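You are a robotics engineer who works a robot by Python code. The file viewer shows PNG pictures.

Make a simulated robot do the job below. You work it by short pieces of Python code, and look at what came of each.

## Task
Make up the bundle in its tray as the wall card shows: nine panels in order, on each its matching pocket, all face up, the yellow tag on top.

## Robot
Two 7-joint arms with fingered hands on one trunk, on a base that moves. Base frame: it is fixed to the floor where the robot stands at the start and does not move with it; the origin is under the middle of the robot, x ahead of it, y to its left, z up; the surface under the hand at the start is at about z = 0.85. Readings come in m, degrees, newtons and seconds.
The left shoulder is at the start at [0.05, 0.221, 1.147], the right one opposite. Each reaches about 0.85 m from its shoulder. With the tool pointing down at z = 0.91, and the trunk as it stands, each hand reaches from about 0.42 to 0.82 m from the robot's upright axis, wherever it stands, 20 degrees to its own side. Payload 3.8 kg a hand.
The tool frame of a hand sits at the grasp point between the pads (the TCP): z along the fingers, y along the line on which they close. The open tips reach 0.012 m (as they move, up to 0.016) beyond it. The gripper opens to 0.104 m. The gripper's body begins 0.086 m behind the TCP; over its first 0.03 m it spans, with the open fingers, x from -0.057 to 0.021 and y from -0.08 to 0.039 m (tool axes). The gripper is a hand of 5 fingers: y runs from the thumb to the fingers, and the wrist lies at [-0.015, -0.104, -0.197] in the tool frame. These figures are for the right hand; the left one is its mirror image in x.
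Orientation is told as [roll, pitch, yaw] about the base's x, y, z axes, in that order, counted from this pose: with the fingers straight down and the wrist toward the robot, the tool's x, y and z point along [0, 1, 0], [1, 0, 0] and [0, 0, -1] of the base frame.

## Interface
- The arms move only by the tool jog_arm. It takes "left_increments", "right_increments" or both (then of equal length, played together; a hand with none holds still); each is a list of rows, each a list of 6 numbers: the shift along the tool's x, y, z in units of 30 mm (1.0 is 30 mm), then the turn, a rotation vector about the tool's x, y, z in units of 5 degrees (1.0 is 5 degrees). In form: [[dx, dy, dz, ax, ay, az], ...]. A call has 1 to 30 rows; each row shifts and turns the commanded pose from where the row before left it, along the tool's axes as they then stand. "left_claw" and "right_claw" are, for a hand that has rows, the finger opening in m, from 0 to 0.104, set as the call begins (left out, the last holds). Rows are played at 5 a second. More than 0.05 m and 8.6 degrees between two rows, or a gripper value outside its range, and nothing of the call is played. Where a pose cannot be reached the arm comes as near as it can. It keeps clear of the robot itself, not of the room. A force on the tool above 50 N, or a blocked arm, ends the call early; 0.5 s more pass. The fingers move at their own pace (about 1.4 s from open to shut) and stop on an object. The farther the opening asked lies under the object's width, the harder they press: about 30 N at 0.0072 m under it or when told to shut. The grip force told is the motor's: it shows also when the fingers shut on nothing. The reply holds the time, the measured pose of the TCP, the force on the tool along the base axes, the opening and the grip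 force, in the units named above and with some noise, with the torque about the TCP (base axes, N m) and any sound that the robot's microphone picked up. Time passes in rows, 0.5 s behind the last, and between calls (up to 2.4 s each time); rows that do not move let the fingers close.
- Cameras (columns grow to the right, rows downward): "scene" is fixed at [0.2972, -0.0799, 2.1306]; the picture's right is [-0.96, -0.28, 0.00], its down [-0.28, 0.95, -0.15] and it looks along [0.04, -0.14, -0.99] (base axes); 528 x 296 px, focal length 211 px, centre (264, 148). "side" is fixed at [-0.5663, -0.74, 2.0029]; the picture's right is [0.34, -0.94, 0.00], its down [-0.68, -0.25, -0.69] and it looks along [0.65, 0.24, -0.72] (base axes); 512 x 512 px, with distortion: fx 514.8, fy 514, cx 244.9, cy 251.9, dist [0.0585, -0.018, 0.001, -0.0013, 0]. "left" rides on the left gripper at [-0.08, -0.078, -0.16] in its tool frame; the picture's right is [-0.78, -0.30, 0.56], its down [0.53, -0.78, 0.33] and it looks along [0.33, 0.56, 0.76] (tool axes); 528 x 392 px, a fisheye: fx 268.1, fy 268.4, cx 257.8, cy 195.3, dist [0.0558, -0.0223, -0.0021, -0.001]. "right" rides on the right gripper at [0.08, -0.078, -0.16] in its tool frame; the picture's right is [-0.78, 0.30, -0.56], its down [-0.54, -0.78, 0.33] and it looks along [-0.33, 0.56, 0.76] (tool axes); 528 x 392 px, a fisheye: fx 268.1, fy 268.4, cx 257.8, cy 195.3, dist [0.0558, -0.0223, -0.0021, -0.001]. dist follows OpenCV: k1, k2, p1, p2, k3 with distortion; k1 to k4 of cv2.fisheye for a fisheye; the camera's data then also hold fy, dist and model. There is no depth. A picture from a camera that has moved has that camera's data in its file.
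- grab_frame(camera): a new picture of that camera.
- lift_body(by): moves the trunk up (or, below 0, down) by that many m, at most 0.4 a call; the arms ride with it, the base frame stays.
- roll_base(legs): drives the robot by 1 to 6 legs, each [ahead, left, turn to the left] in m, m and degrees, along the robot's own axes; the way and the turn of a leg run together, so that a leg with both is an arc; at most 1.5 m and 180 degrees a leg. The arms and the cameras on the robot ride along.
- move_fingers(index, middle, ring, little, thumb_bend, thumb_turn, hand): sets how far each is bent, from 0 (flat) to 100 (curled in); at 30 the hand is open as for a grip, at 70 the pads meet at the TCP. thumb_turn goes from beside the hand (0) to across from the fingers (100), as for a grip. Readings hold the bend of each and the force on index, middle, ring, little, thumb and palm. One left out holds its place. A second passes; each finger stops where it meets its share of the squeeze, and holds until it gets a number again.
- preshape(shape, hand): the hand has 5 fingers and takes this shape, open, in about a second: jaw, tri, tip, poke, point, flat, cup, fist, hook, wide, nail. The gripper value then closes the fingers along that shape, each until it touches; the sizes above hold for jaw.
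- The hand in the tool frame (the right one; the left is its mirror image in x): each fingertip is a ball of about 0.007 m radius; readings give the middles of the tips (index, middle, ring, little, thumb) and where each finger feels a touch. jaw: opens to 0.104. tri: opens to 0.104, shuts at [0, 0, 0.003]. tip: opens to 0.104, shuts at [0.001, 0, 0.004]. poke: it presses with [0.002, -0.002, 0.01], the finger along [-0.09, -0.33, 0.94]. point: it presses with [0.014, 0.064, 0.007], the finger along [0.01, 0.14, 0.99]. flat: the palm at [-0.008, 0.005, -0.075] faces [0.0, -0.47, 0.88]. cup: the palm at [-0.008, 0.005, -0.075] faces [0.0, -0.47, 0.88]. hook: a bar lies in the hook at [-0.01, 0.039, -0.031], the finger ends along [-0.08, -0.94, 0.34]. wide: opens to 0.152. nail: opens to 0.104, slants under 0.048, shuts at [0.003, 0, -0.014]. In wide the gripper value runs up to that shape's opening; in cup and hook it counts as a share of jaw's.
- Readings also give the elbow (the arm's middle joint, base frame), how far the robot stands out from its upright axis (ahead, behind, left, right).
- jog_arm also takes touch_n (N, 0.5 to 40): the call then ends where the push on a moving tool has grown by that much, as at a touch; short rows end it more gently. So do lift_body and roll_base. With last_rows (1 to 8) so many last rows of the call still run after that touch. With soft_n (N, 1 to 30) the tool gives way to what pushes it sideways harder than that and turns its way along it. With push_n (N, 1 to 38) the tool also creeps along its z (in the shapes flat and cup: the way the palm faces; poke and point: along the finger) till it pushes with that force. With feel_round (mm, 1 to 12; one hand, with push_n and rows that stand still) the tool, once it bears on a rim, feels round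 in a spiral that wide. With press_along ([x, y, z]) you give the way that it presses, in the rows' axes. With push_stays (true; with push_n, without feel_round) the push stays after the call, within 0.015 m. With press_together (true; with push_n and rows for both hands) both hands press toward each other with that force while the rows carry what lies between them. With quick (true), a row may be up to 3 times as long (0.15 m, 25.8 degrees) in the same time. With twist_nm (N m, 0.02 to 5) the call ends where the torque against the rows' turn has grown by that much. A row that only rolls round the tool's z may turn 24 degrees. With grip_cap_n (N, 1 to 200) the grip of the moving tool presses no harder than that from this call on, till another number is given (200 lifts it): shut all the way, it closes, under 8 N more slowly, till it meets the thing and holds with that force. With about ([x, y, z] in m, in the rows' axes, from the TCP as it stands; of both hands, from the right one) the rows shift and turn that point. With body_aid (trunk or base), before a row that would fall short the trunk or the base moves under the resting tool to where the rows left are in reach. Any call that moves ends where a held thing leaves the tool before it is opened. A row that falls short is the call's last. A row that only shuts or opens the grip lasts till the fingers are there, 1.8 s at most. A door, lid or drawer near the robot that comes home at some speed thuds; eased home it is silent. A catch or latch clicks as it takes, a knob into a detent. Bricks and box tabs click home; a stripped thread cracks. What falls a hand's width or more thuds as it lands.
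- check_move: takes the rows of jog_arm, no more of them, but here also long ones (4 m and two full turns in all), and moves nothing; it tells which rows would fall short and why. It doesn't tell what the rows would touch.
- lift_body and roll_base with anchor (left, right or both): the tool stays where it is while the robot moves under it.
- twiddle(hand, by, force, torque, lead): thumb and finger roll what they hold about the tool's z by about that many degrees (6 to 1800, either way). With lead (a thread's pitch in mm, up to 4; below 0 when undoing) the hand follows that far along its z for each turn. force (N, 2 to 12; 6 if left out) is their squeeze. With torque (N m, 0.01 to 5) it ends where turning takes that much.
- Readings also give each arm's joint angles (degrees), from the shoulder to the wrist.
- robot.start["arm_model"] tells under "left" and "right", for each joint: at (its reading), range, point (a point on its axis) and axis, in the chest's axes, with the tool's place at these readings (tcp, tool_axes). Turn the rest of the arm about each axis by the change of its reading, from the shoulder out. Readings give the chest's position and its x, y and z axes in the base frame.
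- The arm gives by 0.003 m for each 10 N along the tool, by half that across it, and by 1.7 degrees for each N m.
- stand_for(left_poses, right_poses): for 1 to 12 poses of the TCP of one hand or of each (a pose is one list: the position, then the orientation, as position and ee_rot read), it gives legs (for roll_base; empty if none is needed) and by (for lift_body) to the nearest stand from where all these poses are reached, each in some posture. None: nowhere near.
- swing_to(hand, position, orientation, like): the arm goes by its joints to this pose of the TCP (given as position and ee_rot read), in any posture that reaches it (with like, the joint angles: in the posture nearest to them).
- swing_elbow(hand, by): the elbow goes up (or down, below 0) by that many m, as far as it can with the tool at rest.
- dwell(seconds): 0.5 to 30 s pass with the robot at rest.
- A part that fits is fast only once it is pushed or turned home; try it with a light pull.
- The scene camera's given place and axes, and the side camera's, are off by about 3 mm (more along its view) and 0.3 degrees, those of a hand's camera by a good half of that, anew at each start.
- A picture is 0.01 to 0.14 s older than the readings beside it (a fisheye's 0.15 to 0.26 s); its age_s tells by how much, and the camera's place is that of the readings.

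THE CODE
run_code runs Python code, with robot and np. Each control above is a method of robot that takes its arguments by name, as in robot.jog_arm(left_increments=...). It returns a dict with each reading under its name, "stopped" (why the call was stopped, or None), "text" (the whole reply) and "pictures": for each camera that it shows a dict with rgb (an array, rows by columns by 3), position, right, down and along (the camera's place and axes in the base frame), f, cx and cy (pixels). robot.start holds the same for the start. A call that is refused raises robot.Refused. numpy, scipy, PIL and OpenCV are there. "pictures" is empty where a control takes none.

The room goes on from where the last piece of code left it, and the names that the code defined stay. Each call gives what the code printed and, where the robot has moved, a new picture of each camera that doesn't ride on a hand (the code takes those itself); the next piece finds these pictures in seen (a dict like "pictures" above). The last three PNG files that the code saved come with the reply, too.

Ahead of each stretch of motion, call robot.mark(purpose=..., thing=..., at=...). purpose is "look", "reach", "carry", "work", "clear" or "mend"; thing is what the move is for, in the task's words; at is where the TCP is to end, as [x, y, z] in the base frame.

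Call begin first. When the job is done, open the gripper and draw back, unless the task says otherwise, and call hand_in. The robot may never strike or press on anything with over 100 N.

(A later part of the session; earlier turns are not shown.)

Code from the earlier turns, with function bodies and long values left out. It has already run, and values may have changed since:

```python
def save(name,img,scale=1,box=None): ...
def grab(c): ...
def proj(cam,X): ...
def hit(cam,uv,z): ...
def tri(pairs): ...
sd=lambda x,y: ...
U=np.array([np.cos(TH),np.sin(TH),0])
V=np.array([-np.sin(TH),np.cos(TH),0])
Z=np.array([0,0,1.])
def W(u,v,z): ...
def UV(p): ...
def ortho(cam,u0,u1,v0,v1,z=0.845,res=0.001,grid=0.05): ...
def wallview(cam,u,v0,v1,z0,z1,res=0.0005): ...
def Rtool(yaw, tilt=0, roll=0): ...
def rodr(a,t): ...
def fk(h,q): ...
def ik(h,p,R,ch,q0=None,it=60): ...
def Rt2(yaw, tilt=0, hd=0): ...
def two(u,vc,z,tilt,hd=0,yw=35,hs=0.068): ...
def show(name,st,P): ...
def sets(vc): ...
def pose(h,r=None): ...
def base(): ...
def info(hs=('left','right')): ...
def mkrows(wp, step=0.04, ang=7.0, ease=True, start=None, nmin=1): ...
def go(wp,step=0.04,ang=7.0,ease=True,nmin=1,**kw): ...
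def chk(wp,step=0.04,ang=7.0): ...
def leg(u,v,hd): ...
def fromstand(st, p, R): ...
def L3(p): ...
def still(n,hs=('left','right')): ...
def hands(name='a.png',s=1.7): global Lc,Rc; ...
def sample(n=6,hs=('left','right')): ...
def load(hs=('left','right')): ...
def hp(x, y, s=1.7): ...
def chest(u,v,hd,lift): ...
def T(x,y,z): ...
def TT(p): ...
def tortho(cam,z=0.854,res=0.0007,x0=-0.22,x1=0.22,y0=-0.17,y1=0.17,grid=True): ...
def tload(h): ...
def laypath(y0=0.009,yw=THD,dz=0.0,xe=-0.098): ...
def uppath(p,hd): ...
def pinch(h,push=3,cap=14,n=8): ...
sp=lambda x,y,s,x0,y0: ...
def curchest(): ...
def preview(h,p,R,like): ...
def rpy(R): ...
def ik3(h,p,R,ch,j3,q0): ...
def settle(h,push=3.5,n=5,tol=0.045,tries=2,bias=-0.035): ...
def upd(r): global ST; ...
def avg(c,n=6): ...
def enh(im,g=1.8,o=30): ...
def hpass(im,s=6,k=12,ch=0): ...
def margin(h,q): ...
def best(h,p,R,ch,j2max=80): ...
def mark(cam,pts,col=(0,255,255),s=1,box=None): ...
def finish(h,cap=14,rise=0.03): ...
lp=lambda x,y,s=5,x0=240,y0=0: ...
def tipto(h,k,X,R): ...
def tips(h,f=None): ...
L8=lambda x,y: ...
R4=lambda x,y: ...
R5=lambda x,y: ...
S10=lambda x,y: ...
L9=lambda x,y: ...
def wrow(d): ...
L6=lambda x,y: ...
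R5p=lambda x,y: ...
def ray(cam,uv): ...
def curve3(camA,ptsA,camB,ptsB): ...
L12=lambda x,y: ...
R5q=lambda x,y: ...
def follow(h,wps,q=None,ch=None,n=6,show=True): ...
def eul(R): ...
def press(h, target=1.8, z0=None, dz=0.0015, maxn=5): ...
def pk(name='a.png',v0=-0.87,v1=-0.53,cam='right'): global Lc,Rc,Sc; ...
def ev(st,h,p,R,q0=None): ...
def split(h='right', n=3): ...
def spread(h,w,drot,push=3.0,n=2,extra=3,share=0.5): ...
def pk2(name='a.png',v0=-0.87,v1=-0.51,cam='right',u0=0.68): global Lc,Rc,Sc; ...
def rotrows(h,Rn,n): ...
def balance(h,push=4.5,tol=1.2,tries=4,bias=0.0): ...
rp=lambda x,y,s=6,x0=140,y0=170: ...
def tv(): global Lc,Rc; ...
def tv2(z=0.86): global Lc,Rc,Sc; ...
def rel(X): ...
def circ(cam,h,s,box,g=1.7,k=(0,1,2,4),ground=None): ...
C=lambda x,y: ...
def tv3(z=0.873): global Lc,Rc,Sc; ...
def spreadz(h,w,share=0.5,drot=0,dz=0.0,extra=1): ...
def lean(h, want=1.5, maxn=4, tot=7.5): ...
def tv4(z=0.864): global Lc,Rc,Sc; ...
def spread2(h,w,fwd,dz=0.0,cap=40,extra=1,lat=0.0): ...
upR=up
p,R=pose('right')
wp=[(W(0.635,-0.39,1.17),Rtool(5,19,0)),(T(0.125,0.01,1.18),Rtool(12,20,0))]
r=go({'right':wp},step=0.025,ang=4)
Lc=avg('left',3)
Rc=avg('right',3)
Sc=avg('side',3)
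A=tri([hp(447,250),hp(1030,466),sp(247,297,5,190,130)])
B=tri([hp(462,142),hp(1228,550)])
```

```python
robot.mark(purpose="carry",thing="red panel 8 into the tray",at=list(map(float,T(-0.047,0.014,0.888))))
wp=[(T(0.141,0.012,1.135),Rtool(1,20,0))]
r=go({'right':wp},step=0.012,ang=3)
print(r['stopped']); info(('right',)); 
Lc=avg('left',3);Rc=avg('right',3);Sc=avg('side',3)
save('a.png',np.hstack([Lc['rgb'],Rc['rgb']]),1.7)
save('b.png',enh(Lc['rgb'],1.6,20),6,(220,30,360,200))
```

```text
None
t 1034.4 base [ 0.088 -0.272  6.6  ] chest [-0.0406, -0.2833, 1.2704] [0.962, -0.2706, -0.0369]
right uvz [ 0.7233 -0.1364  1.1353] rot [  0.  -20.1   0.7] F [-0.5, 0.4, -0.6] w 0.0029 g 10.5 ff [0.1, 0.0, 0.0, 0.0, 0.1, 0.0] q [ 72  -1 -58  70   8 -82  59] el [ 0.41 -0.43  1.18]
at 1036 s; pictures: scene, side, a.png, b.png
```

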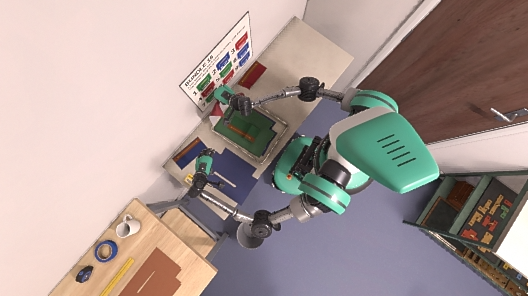

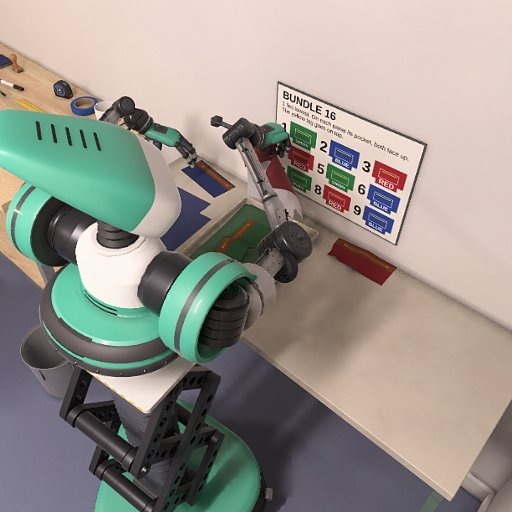

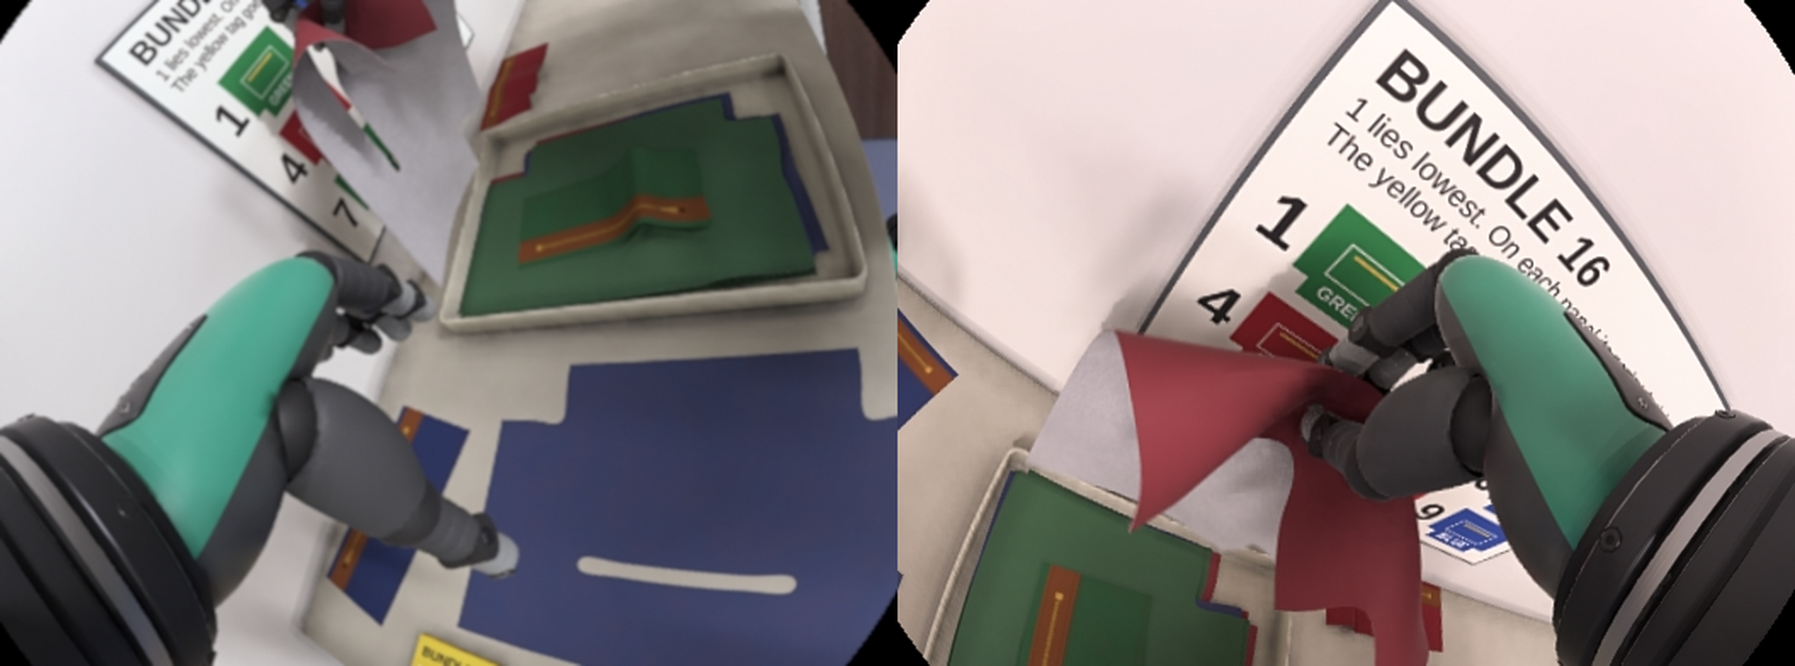

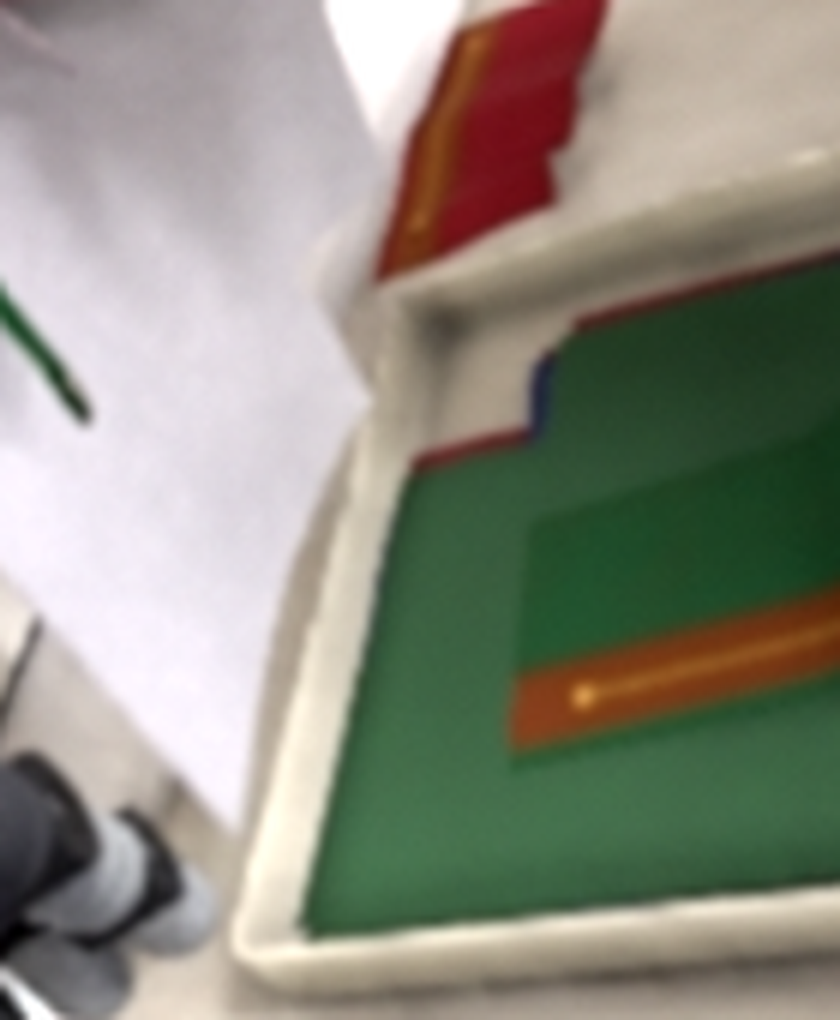

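```python
A=tri([lp(240,845,6,220,30),hp(1028,464)]); print(TT(A[0]),A[1])
B=tri([lp(375,400,6,220,30),hp(1228,550)]); print(TT(B[0]),B[1],np.linalg.norm(A[0]-B[0]))
print(TT(pose('right')[0]))
```

```text
[0.16641891 0.12027243 0.90732701] [array([ 0.6, -0.2]), array([-0.1, -0.8])]
[ 0.17057786 -0.06218829  0.89801367] [array([-0.4,  0.2]), array([0.2, 0.6])] 0.18274558961318985
[0.14438722 0.01001775 1.1353    ]
at 1036 s; pictures: none, as the robot has not moved
```

```python
wp=[(T(0.137,0.012,1.11),Rtool(1,20,0)),(T(0.135,0.012,1.09),Rtool(1,20,0)),(T(0.104,0.012,1.056),Rtool(1.5,17,0)),(T(0.060,0.012,1.017),Rtool(2,13,0)),(T(0.012,0.012,0.979),Rtool(2.5,6,0))]
r=go({'right':wp},step=0.016,ang=3)
print(r['stopped']); info(('right',)); print(TT(pose('right')[0]))
def tv5(z=0.876):
    global Lc,Rc,Sc
    Lc=avg('left',2);Rc=avg('right',2);Sc=avg('side',2)
    save('a.png',enh(Lc['rgb'],1.6,0),5,(240,0,520,210))
    save('b.png',enh(np.hstack([tortho(Sc,z),tortho(Lc,z),tortho(Rc,z)]),1.6,0),1.2)
tv5(0.872)
```

```text
None
t 1041.3 base [ 0.088 -0.272  6.6  ] chest [-0.0405, -0.2832, 1.27] [0.962, -0.2706, -0.0372]
right uvz [ 0.5888 -0.1433  0.9814] rot [ 0.1 -6.1  2.5] F [-0.8, -0.2, -0.1] w 0.0026 g 10.8 ff [0.1, 0.0, 0.1, 0.0, 0.0, 0.1] q [ 53   6 -65  91   8 -91  67] el [ 0.37 -0.47  1.09]
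[0.00978759 0.0129686  0.9814    ]
at 1042 s; pictures: scene, side, a.png, b.png
```

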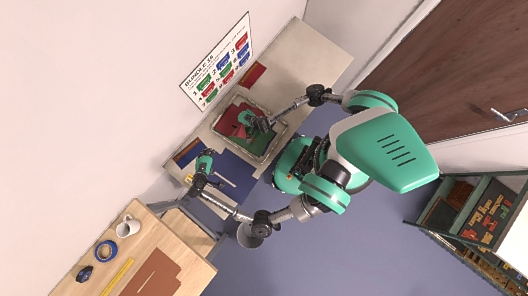

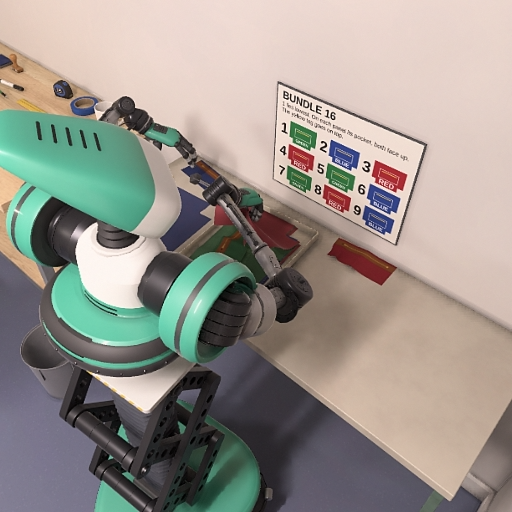

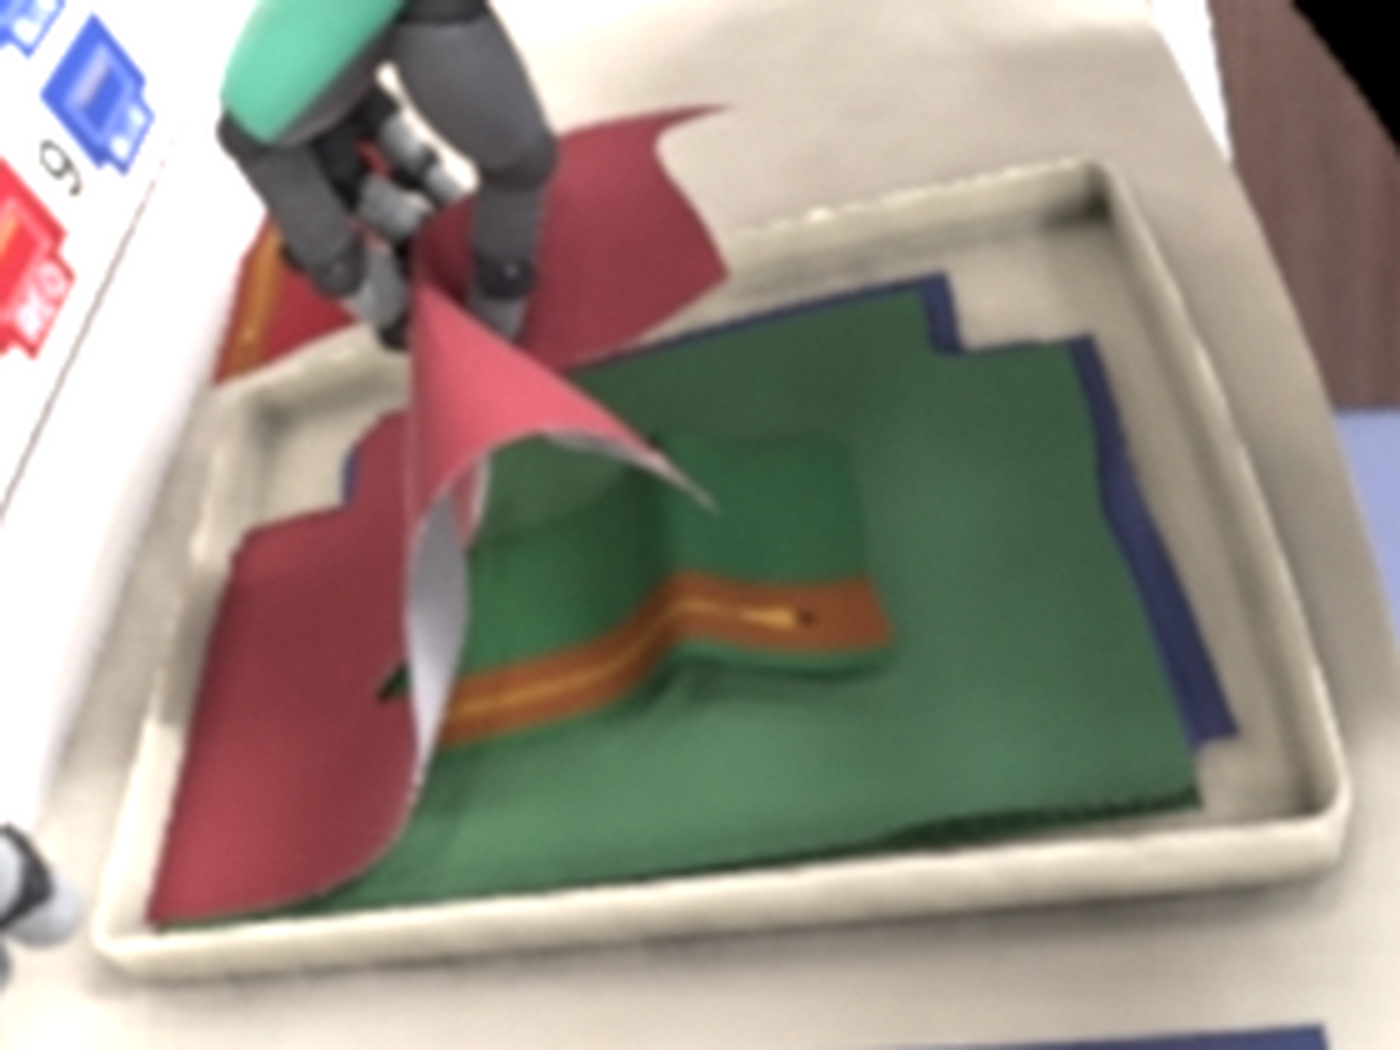

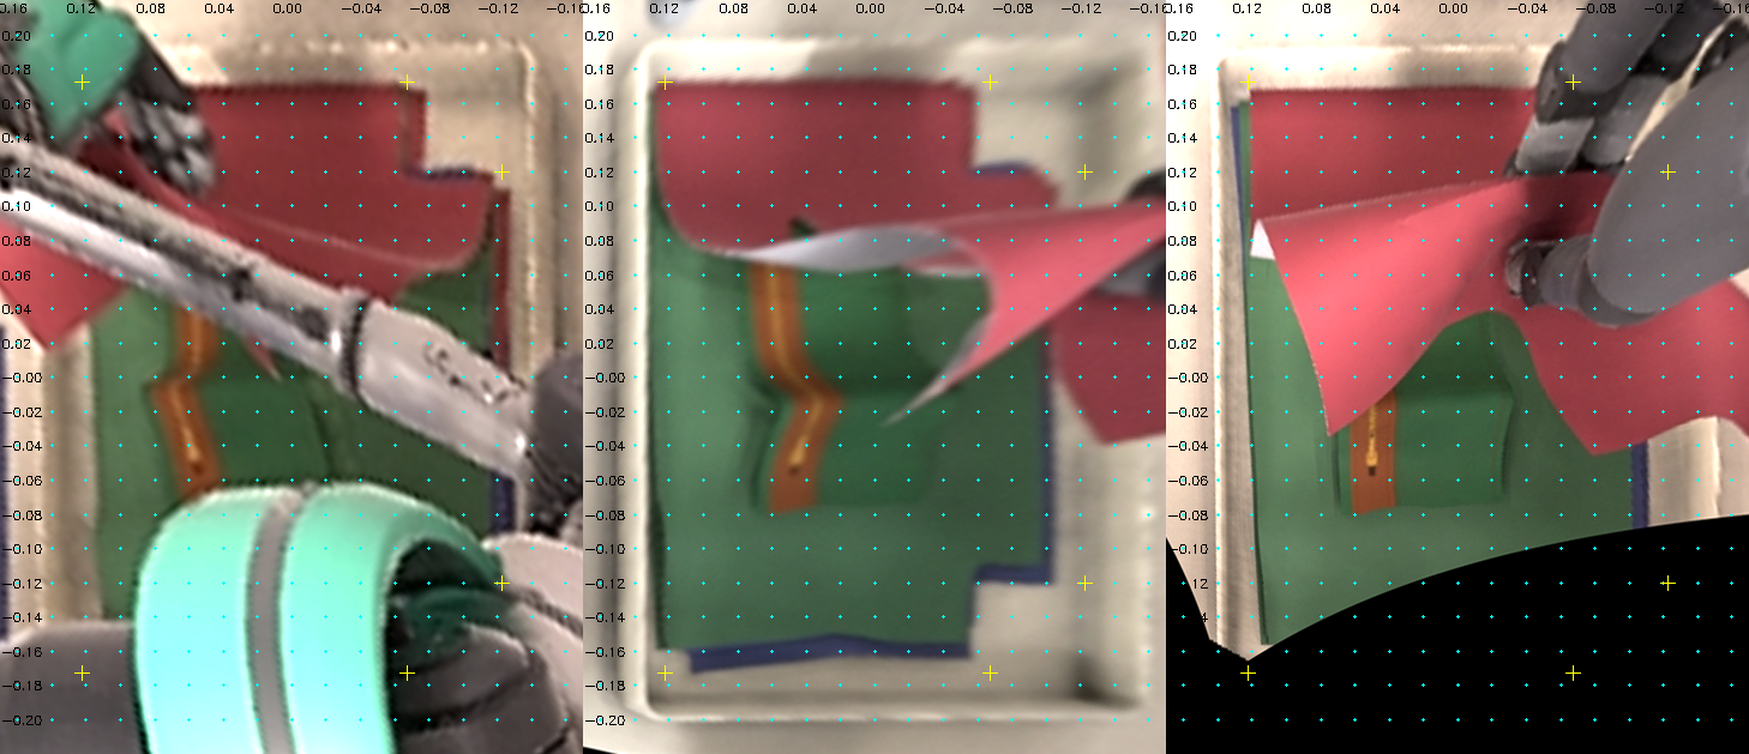

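```python
wp=[(T(-0.032,0.014,0.944),Rtool(3,-3,0)),(T(-0.049,0.016,0.923),Rtool(3,-6,0)),(T(-0.048,0.016,0.905),Rtool(3,-3,0)),(T(-0.045,0.016,0.89),Rtool(3,0.5,0))]
r=go({'right':wp},step=0.012,ang=3)
print(r['stopped']); info(('right',)); print(TT(pose('right')[0])); tv5(0.874)
```

```text
None
t 1046.9 base [ 0.088 -0.272  6.6  ] chest [-0.0405, -0.283, 1.27] [0.962, -0.2706, -0.0372]
right uvz [ 0.5335 -0.1447  0.8888] rot [-0.2 -0.3  3.2] F [0.1, 0.4, -0.1] w 0.0025 g 11.5 ff [0.0, 0.0, 0.1, 0.0, 0.0, 0.1] q [ 43   7 -69  91   5 -88  71] el [ 0.33 -0.48  1.06]
[-0.04543877  0.01563313  0.8888    ]
at 1048 s; pictures: scene, side, a.png, b.png
```

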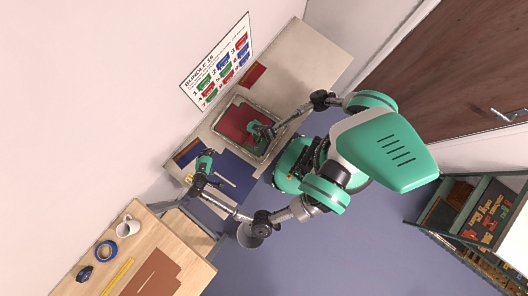

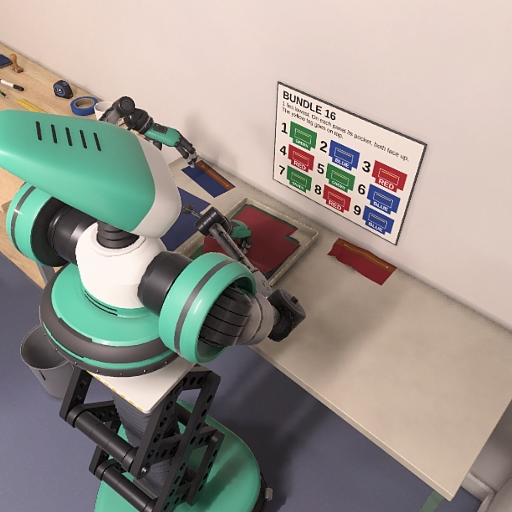

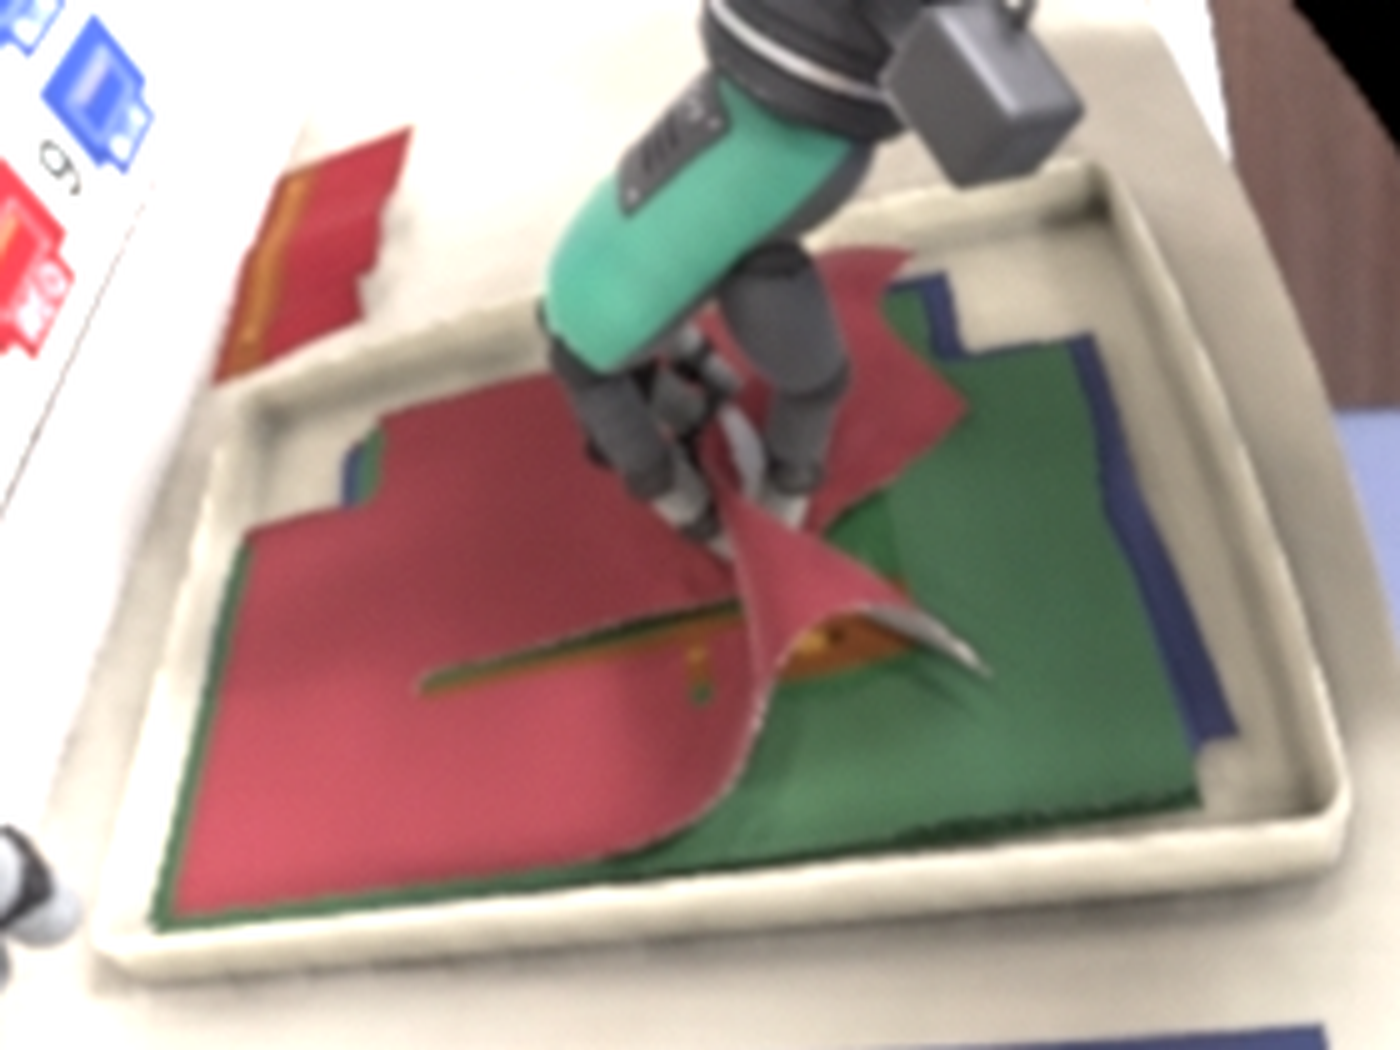

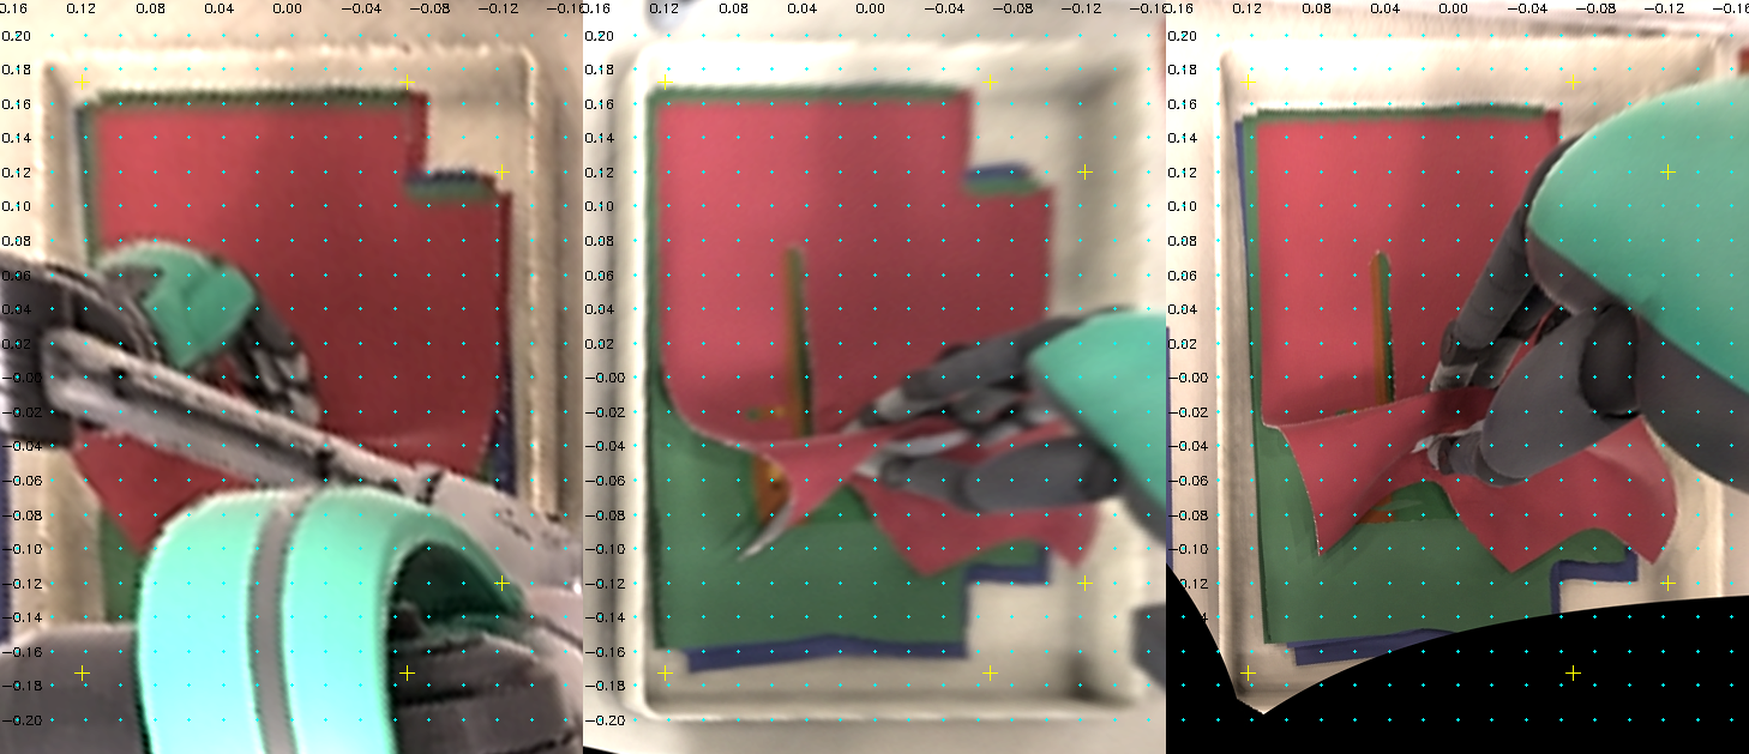

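```python
press('right',2.2,z0=0.879)
split('right')
robot.mark(purpose="work",thing="spread red panel 8 flat",at=list(map(float,T(-0.086,0.016,0.877))))
r=upd(robot.jog_arm(right_increments=[[0,-0.041/6/0.03,0,-0.055,0,0]]*6,right_claw=0.098,push_n=2.2,grip_cap_n=40))
print(r['stopped']); split('right'); print(TT(pose('right')[0])); tv5(0.875)
```

```text
press z 0.8775 F 0.48 tx -0.028
  press z 0.8775 F 0.78 tx 0.025
  press z 0.8774 F 1.67 tx 0.025
  F 1.67 tx 0.025 thumb 2.82 fingers -1.15 Fuv [-0.24 -0.69] w 0.0025 tips [[np.float64(0.5401), np.float64(-0.1565), np.float64(0.8742)], [np.float64(0.5362), np.float64(-0.1739), np.float64(0.8771)], [np.float64(0.5265), np.float64(-0.1453), np.float64(0.8754)]]
None
  F -0.10 tx -0.051 thumb -0.49 fingers 0.39 Fuv [1.22 0.71] w 0.0958 tips [[np.float64(0.5511), np.float64(-0.1555), np.float64(0.8712)], [np.float64(0.5518), np.float64(-0.1731), np.float64(0.8757)], [np.float64(0.4362), np.float64(-0.151), np.float64(0.8684)]]
[-0.08604316  0.01568838  0.873     ]
at 1056 s; pictures: scene, side, a.png, b.png
```

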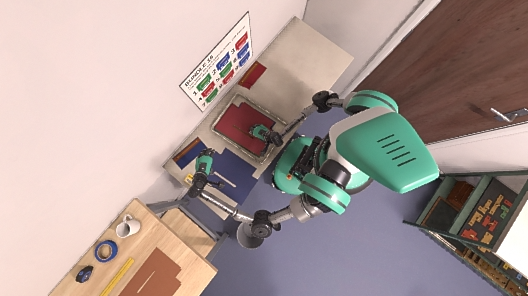

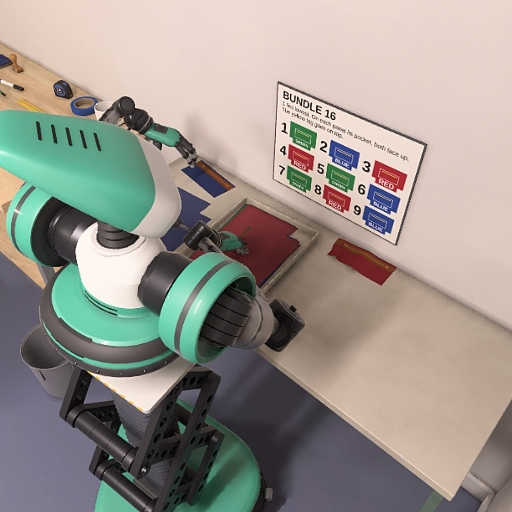

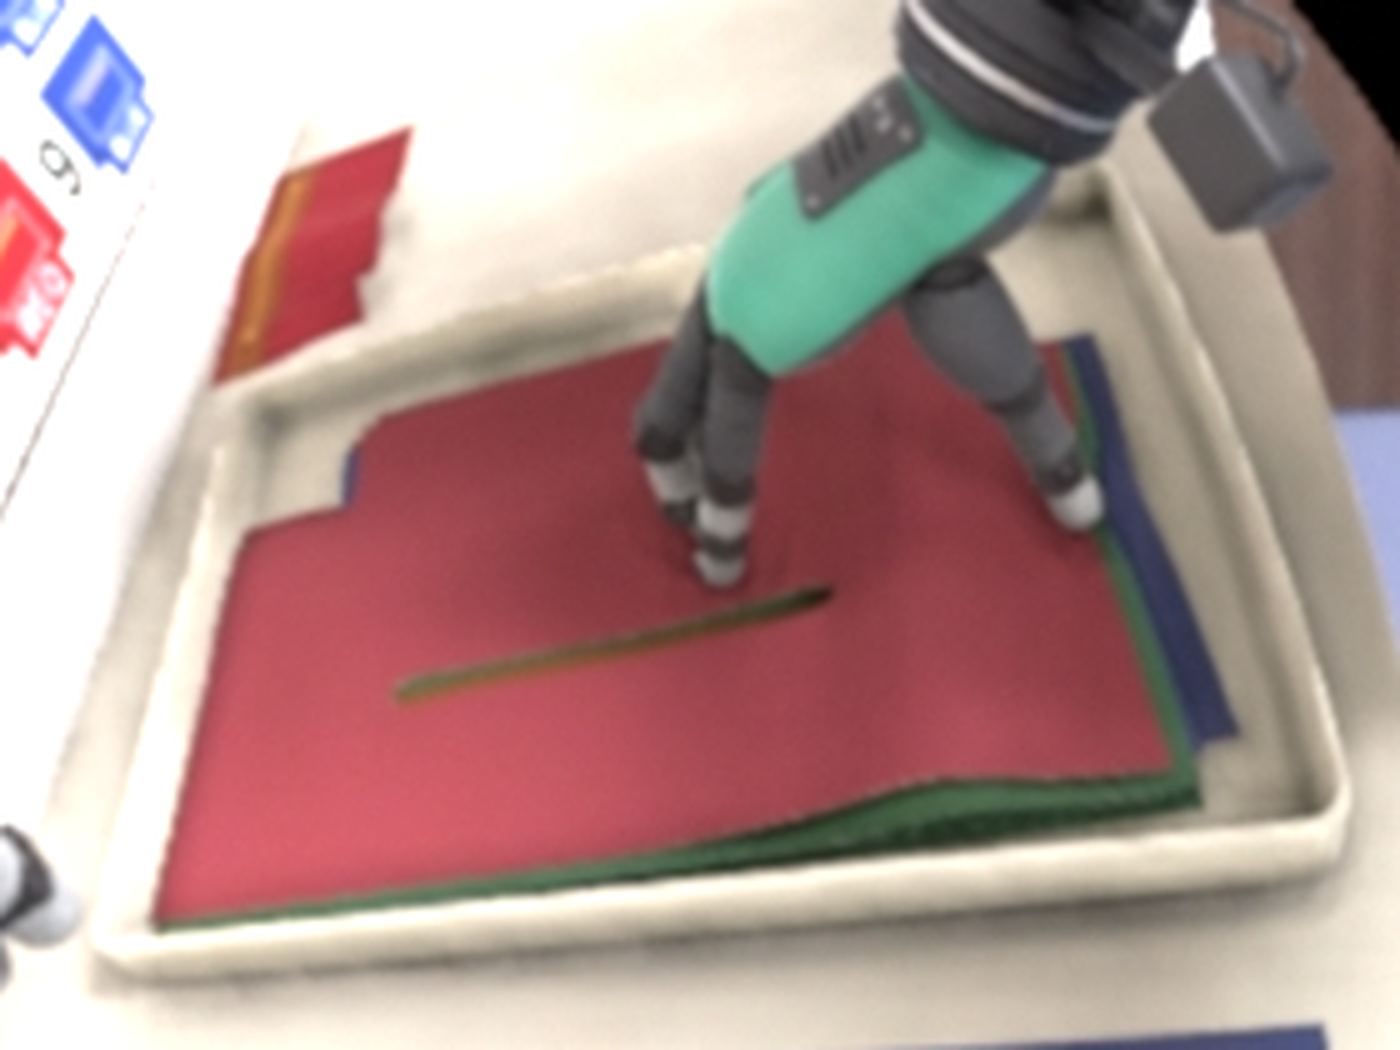

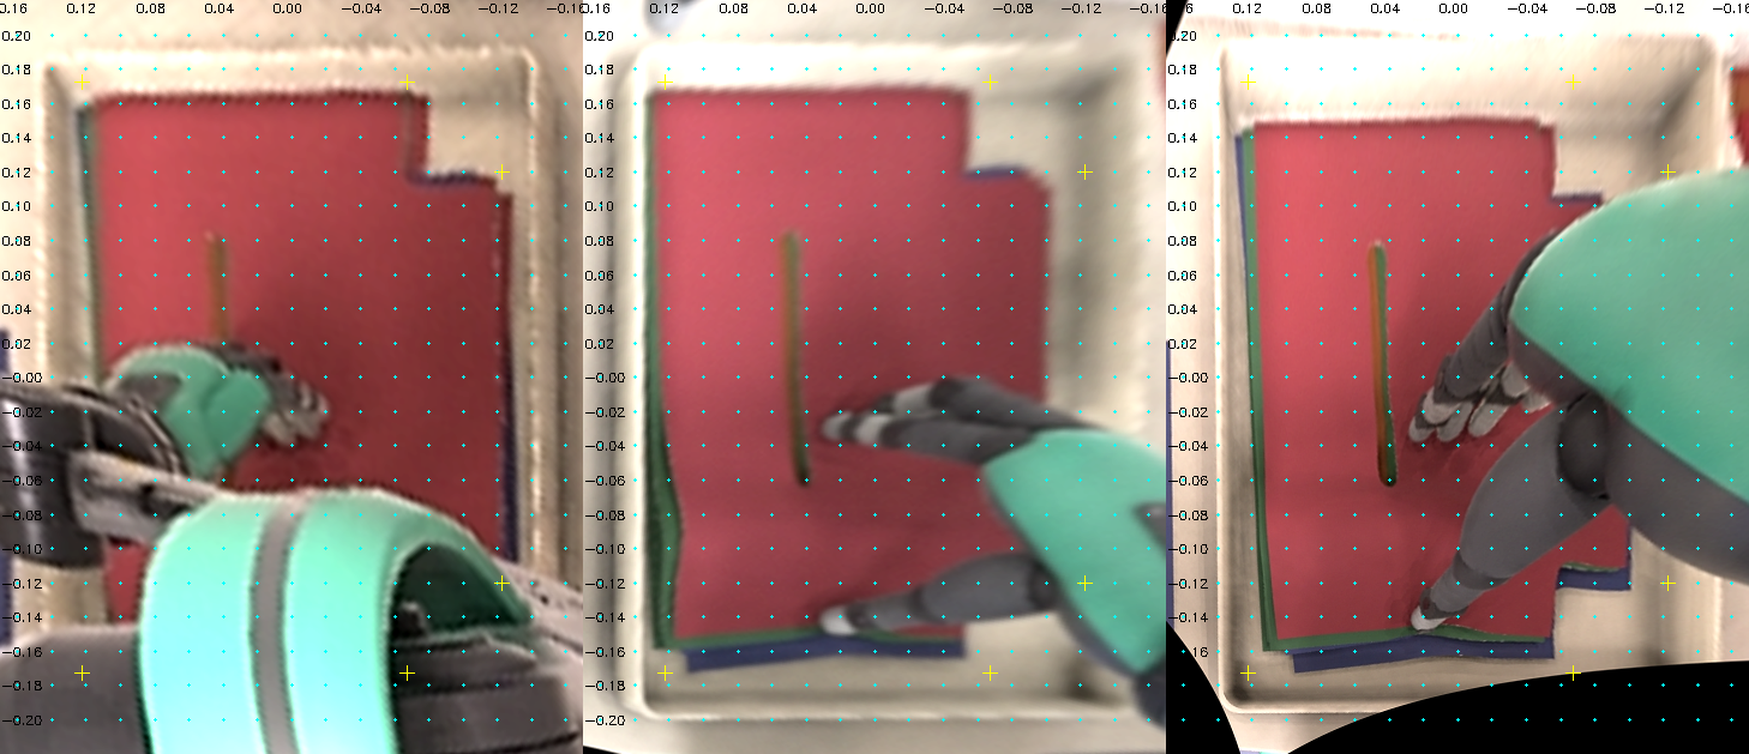

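```python
Sc=avg('side',4); Cc=avg('scene',4)
save('a.png',enh(np.hstack([ortho(Sc,0.68,0.86,-0.60,-0.28,z=0.854,res=0.0004,grid=0.02)]),1.5,0))
p,R=pose('right')
p1=W(0.779,-0.418,0.8625); Rp=Rtool(-88,1.8,12)
wp=[(p+0.035*Z,R),(W(0.56,-0.22,0.96),Rtool(-15,4,2)),(W(0.67,-0.33,0.965),Rtool(-55,3,7)),(p1+0.075*Z-0.012*U+0.01*V,Rtool(-84,1.8,12)),(p1+0.063*Z,Rp)]
_=chk({'right':wp})
_=chk({'right':wp+[(p1,Rp)]})
```

```text
right hand would fall short: row 17 (row 17: the arm is stretched; short by 0.01 m and 2.0 degrees; the last pose is in reach with the trunk moved by -0.15 m; with body_aid the robot looks for a place from which the rows are in reach)
right fingertips at the last pose, as now bent (base frame): [[0.549, -0.737, 0.923], [0.533, -0.731, 0.921], [0.517, -0.726, 0.92], [0.5, -0.718, 0.935], [0.583, -0.629, 0.921]]
right hand would fall short: row 16, 17, 18 (row 16: the arm is stretched; short by 0.02 m and 2.0 degrees; the last pose is in reach with the trunk moved by -0.15 m; with body_aid the robot looks for a place from which the rows are in reach)
right fingertips at the last pose, as now bent (base frame): [[0.549, -0.737, 0.86], [0.534, -0.731, 0.858], [0.517, -0.726, 0.857], [0.501, -0.718, 0.871], [0.583, -0.629, 0.858]]
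at 1060 s; pictures: scene, side, a.png
```

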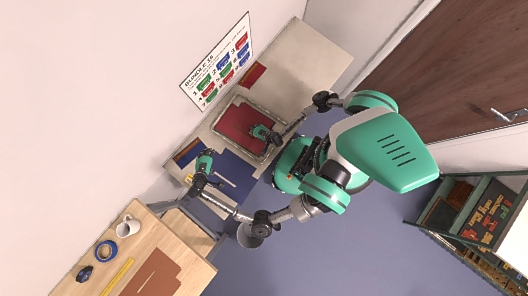

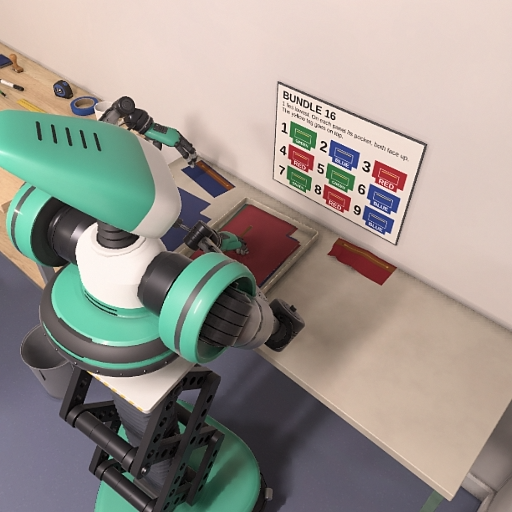

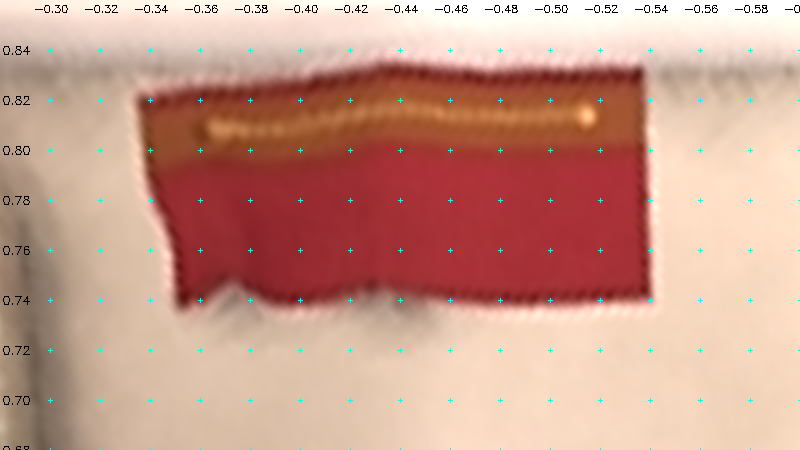

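```python
p,R=pose('right')
robot.mark(purpose="reach",thing="red pocket for panel 8",at=list(map(float,p1)))
wp=[(p+0.035*Z,R),(W(0.54,-0.25,0.96),Rtool(-15,4,2)),(W(0.62,-0.40,0.965),Rtool(-55,3,7))]
r=go({'right':wp},right_claw=0.088,grip_cap_n=200)
print(r['stopped'])
if r['stopped'] is None:
    S3=(0.112,-0.262,15)
    lg=leg(*S3); print(lg)
    r=upd(robot.roll_base(legs=[lg],anchor='left')); print(r['stopped'])
info()
```

```text
STOPPED: stopped in row 3 (right hand): the held thing left the tool; the commanded pose is now the measured one
stopped in row 3 (right hand): the held thing left the tool; the commanded pose is now the measured one
t 1060.9 base [ 0.088 -0.272  6.6  ] chest [-0.0404, -0.2831, 1.2698] [0.962, -0.2706, -0.0374]
left uvz [0.5704 0.1285 1.0429] rot [ -0.1  -8.3 -53.5] F [-0.1, 0.2, -0.7] w 0.0967 g 0.1 ff [0.0, 0.1, 0.0, 0.0, 0.0, 0.1] q [ 40  54 -17  79  94 -82 -56] el [0.19 0.19 1.14]
right uvz [ 0.4943 -0.1489  0.8897] rot [-0.3 -2.   3.2] F [-1.1, 0.8, 0.9] w 0.0514 g 27.1 ff [0.1, 0.0, 0.0, 0.1, 0.0, 0.1] q [ 40   9 -72  99   1 -92  74] el [ 0.32 -0.49  1.04]
at 1061 s; pictures: scene, side
```

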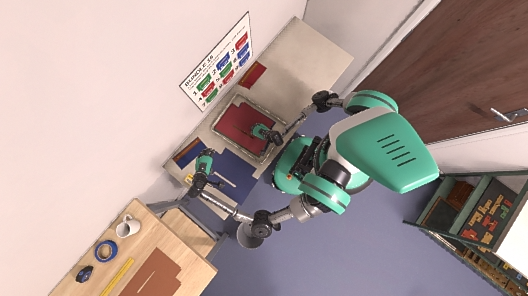

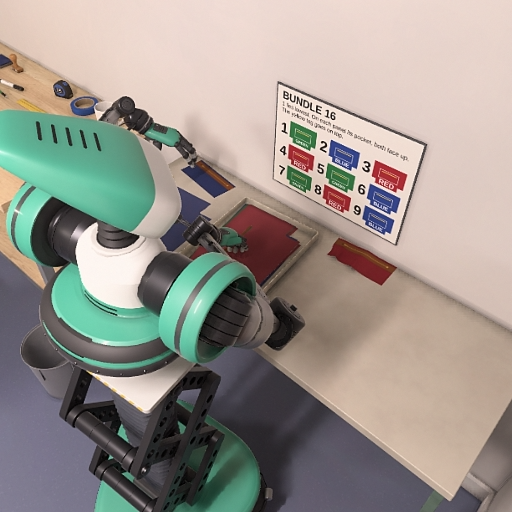

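```python
tv5(0.875); info(('right',))
```

```text
t 1060.9 base [ 0.088 -0.272  6.6  ] chest [-0.0404, -0.2831, 1.2698] [0.962, -0.2706, -0.0374]
right uvz [ 0.4943 -0.1489  0.8897] rot [-0.3 -2.   3.2] F [-1.1, 0.8, 0.9] w 0.0514 g 27.1 ff [0.1, 0.0, 0.0, 0.1, 0.0, 0.1] q [ 40   9 -72  99   1 -92  74] el [ 0.32 -0.49  1.04]
at 1064 s; pictures: a.png, b.png
```

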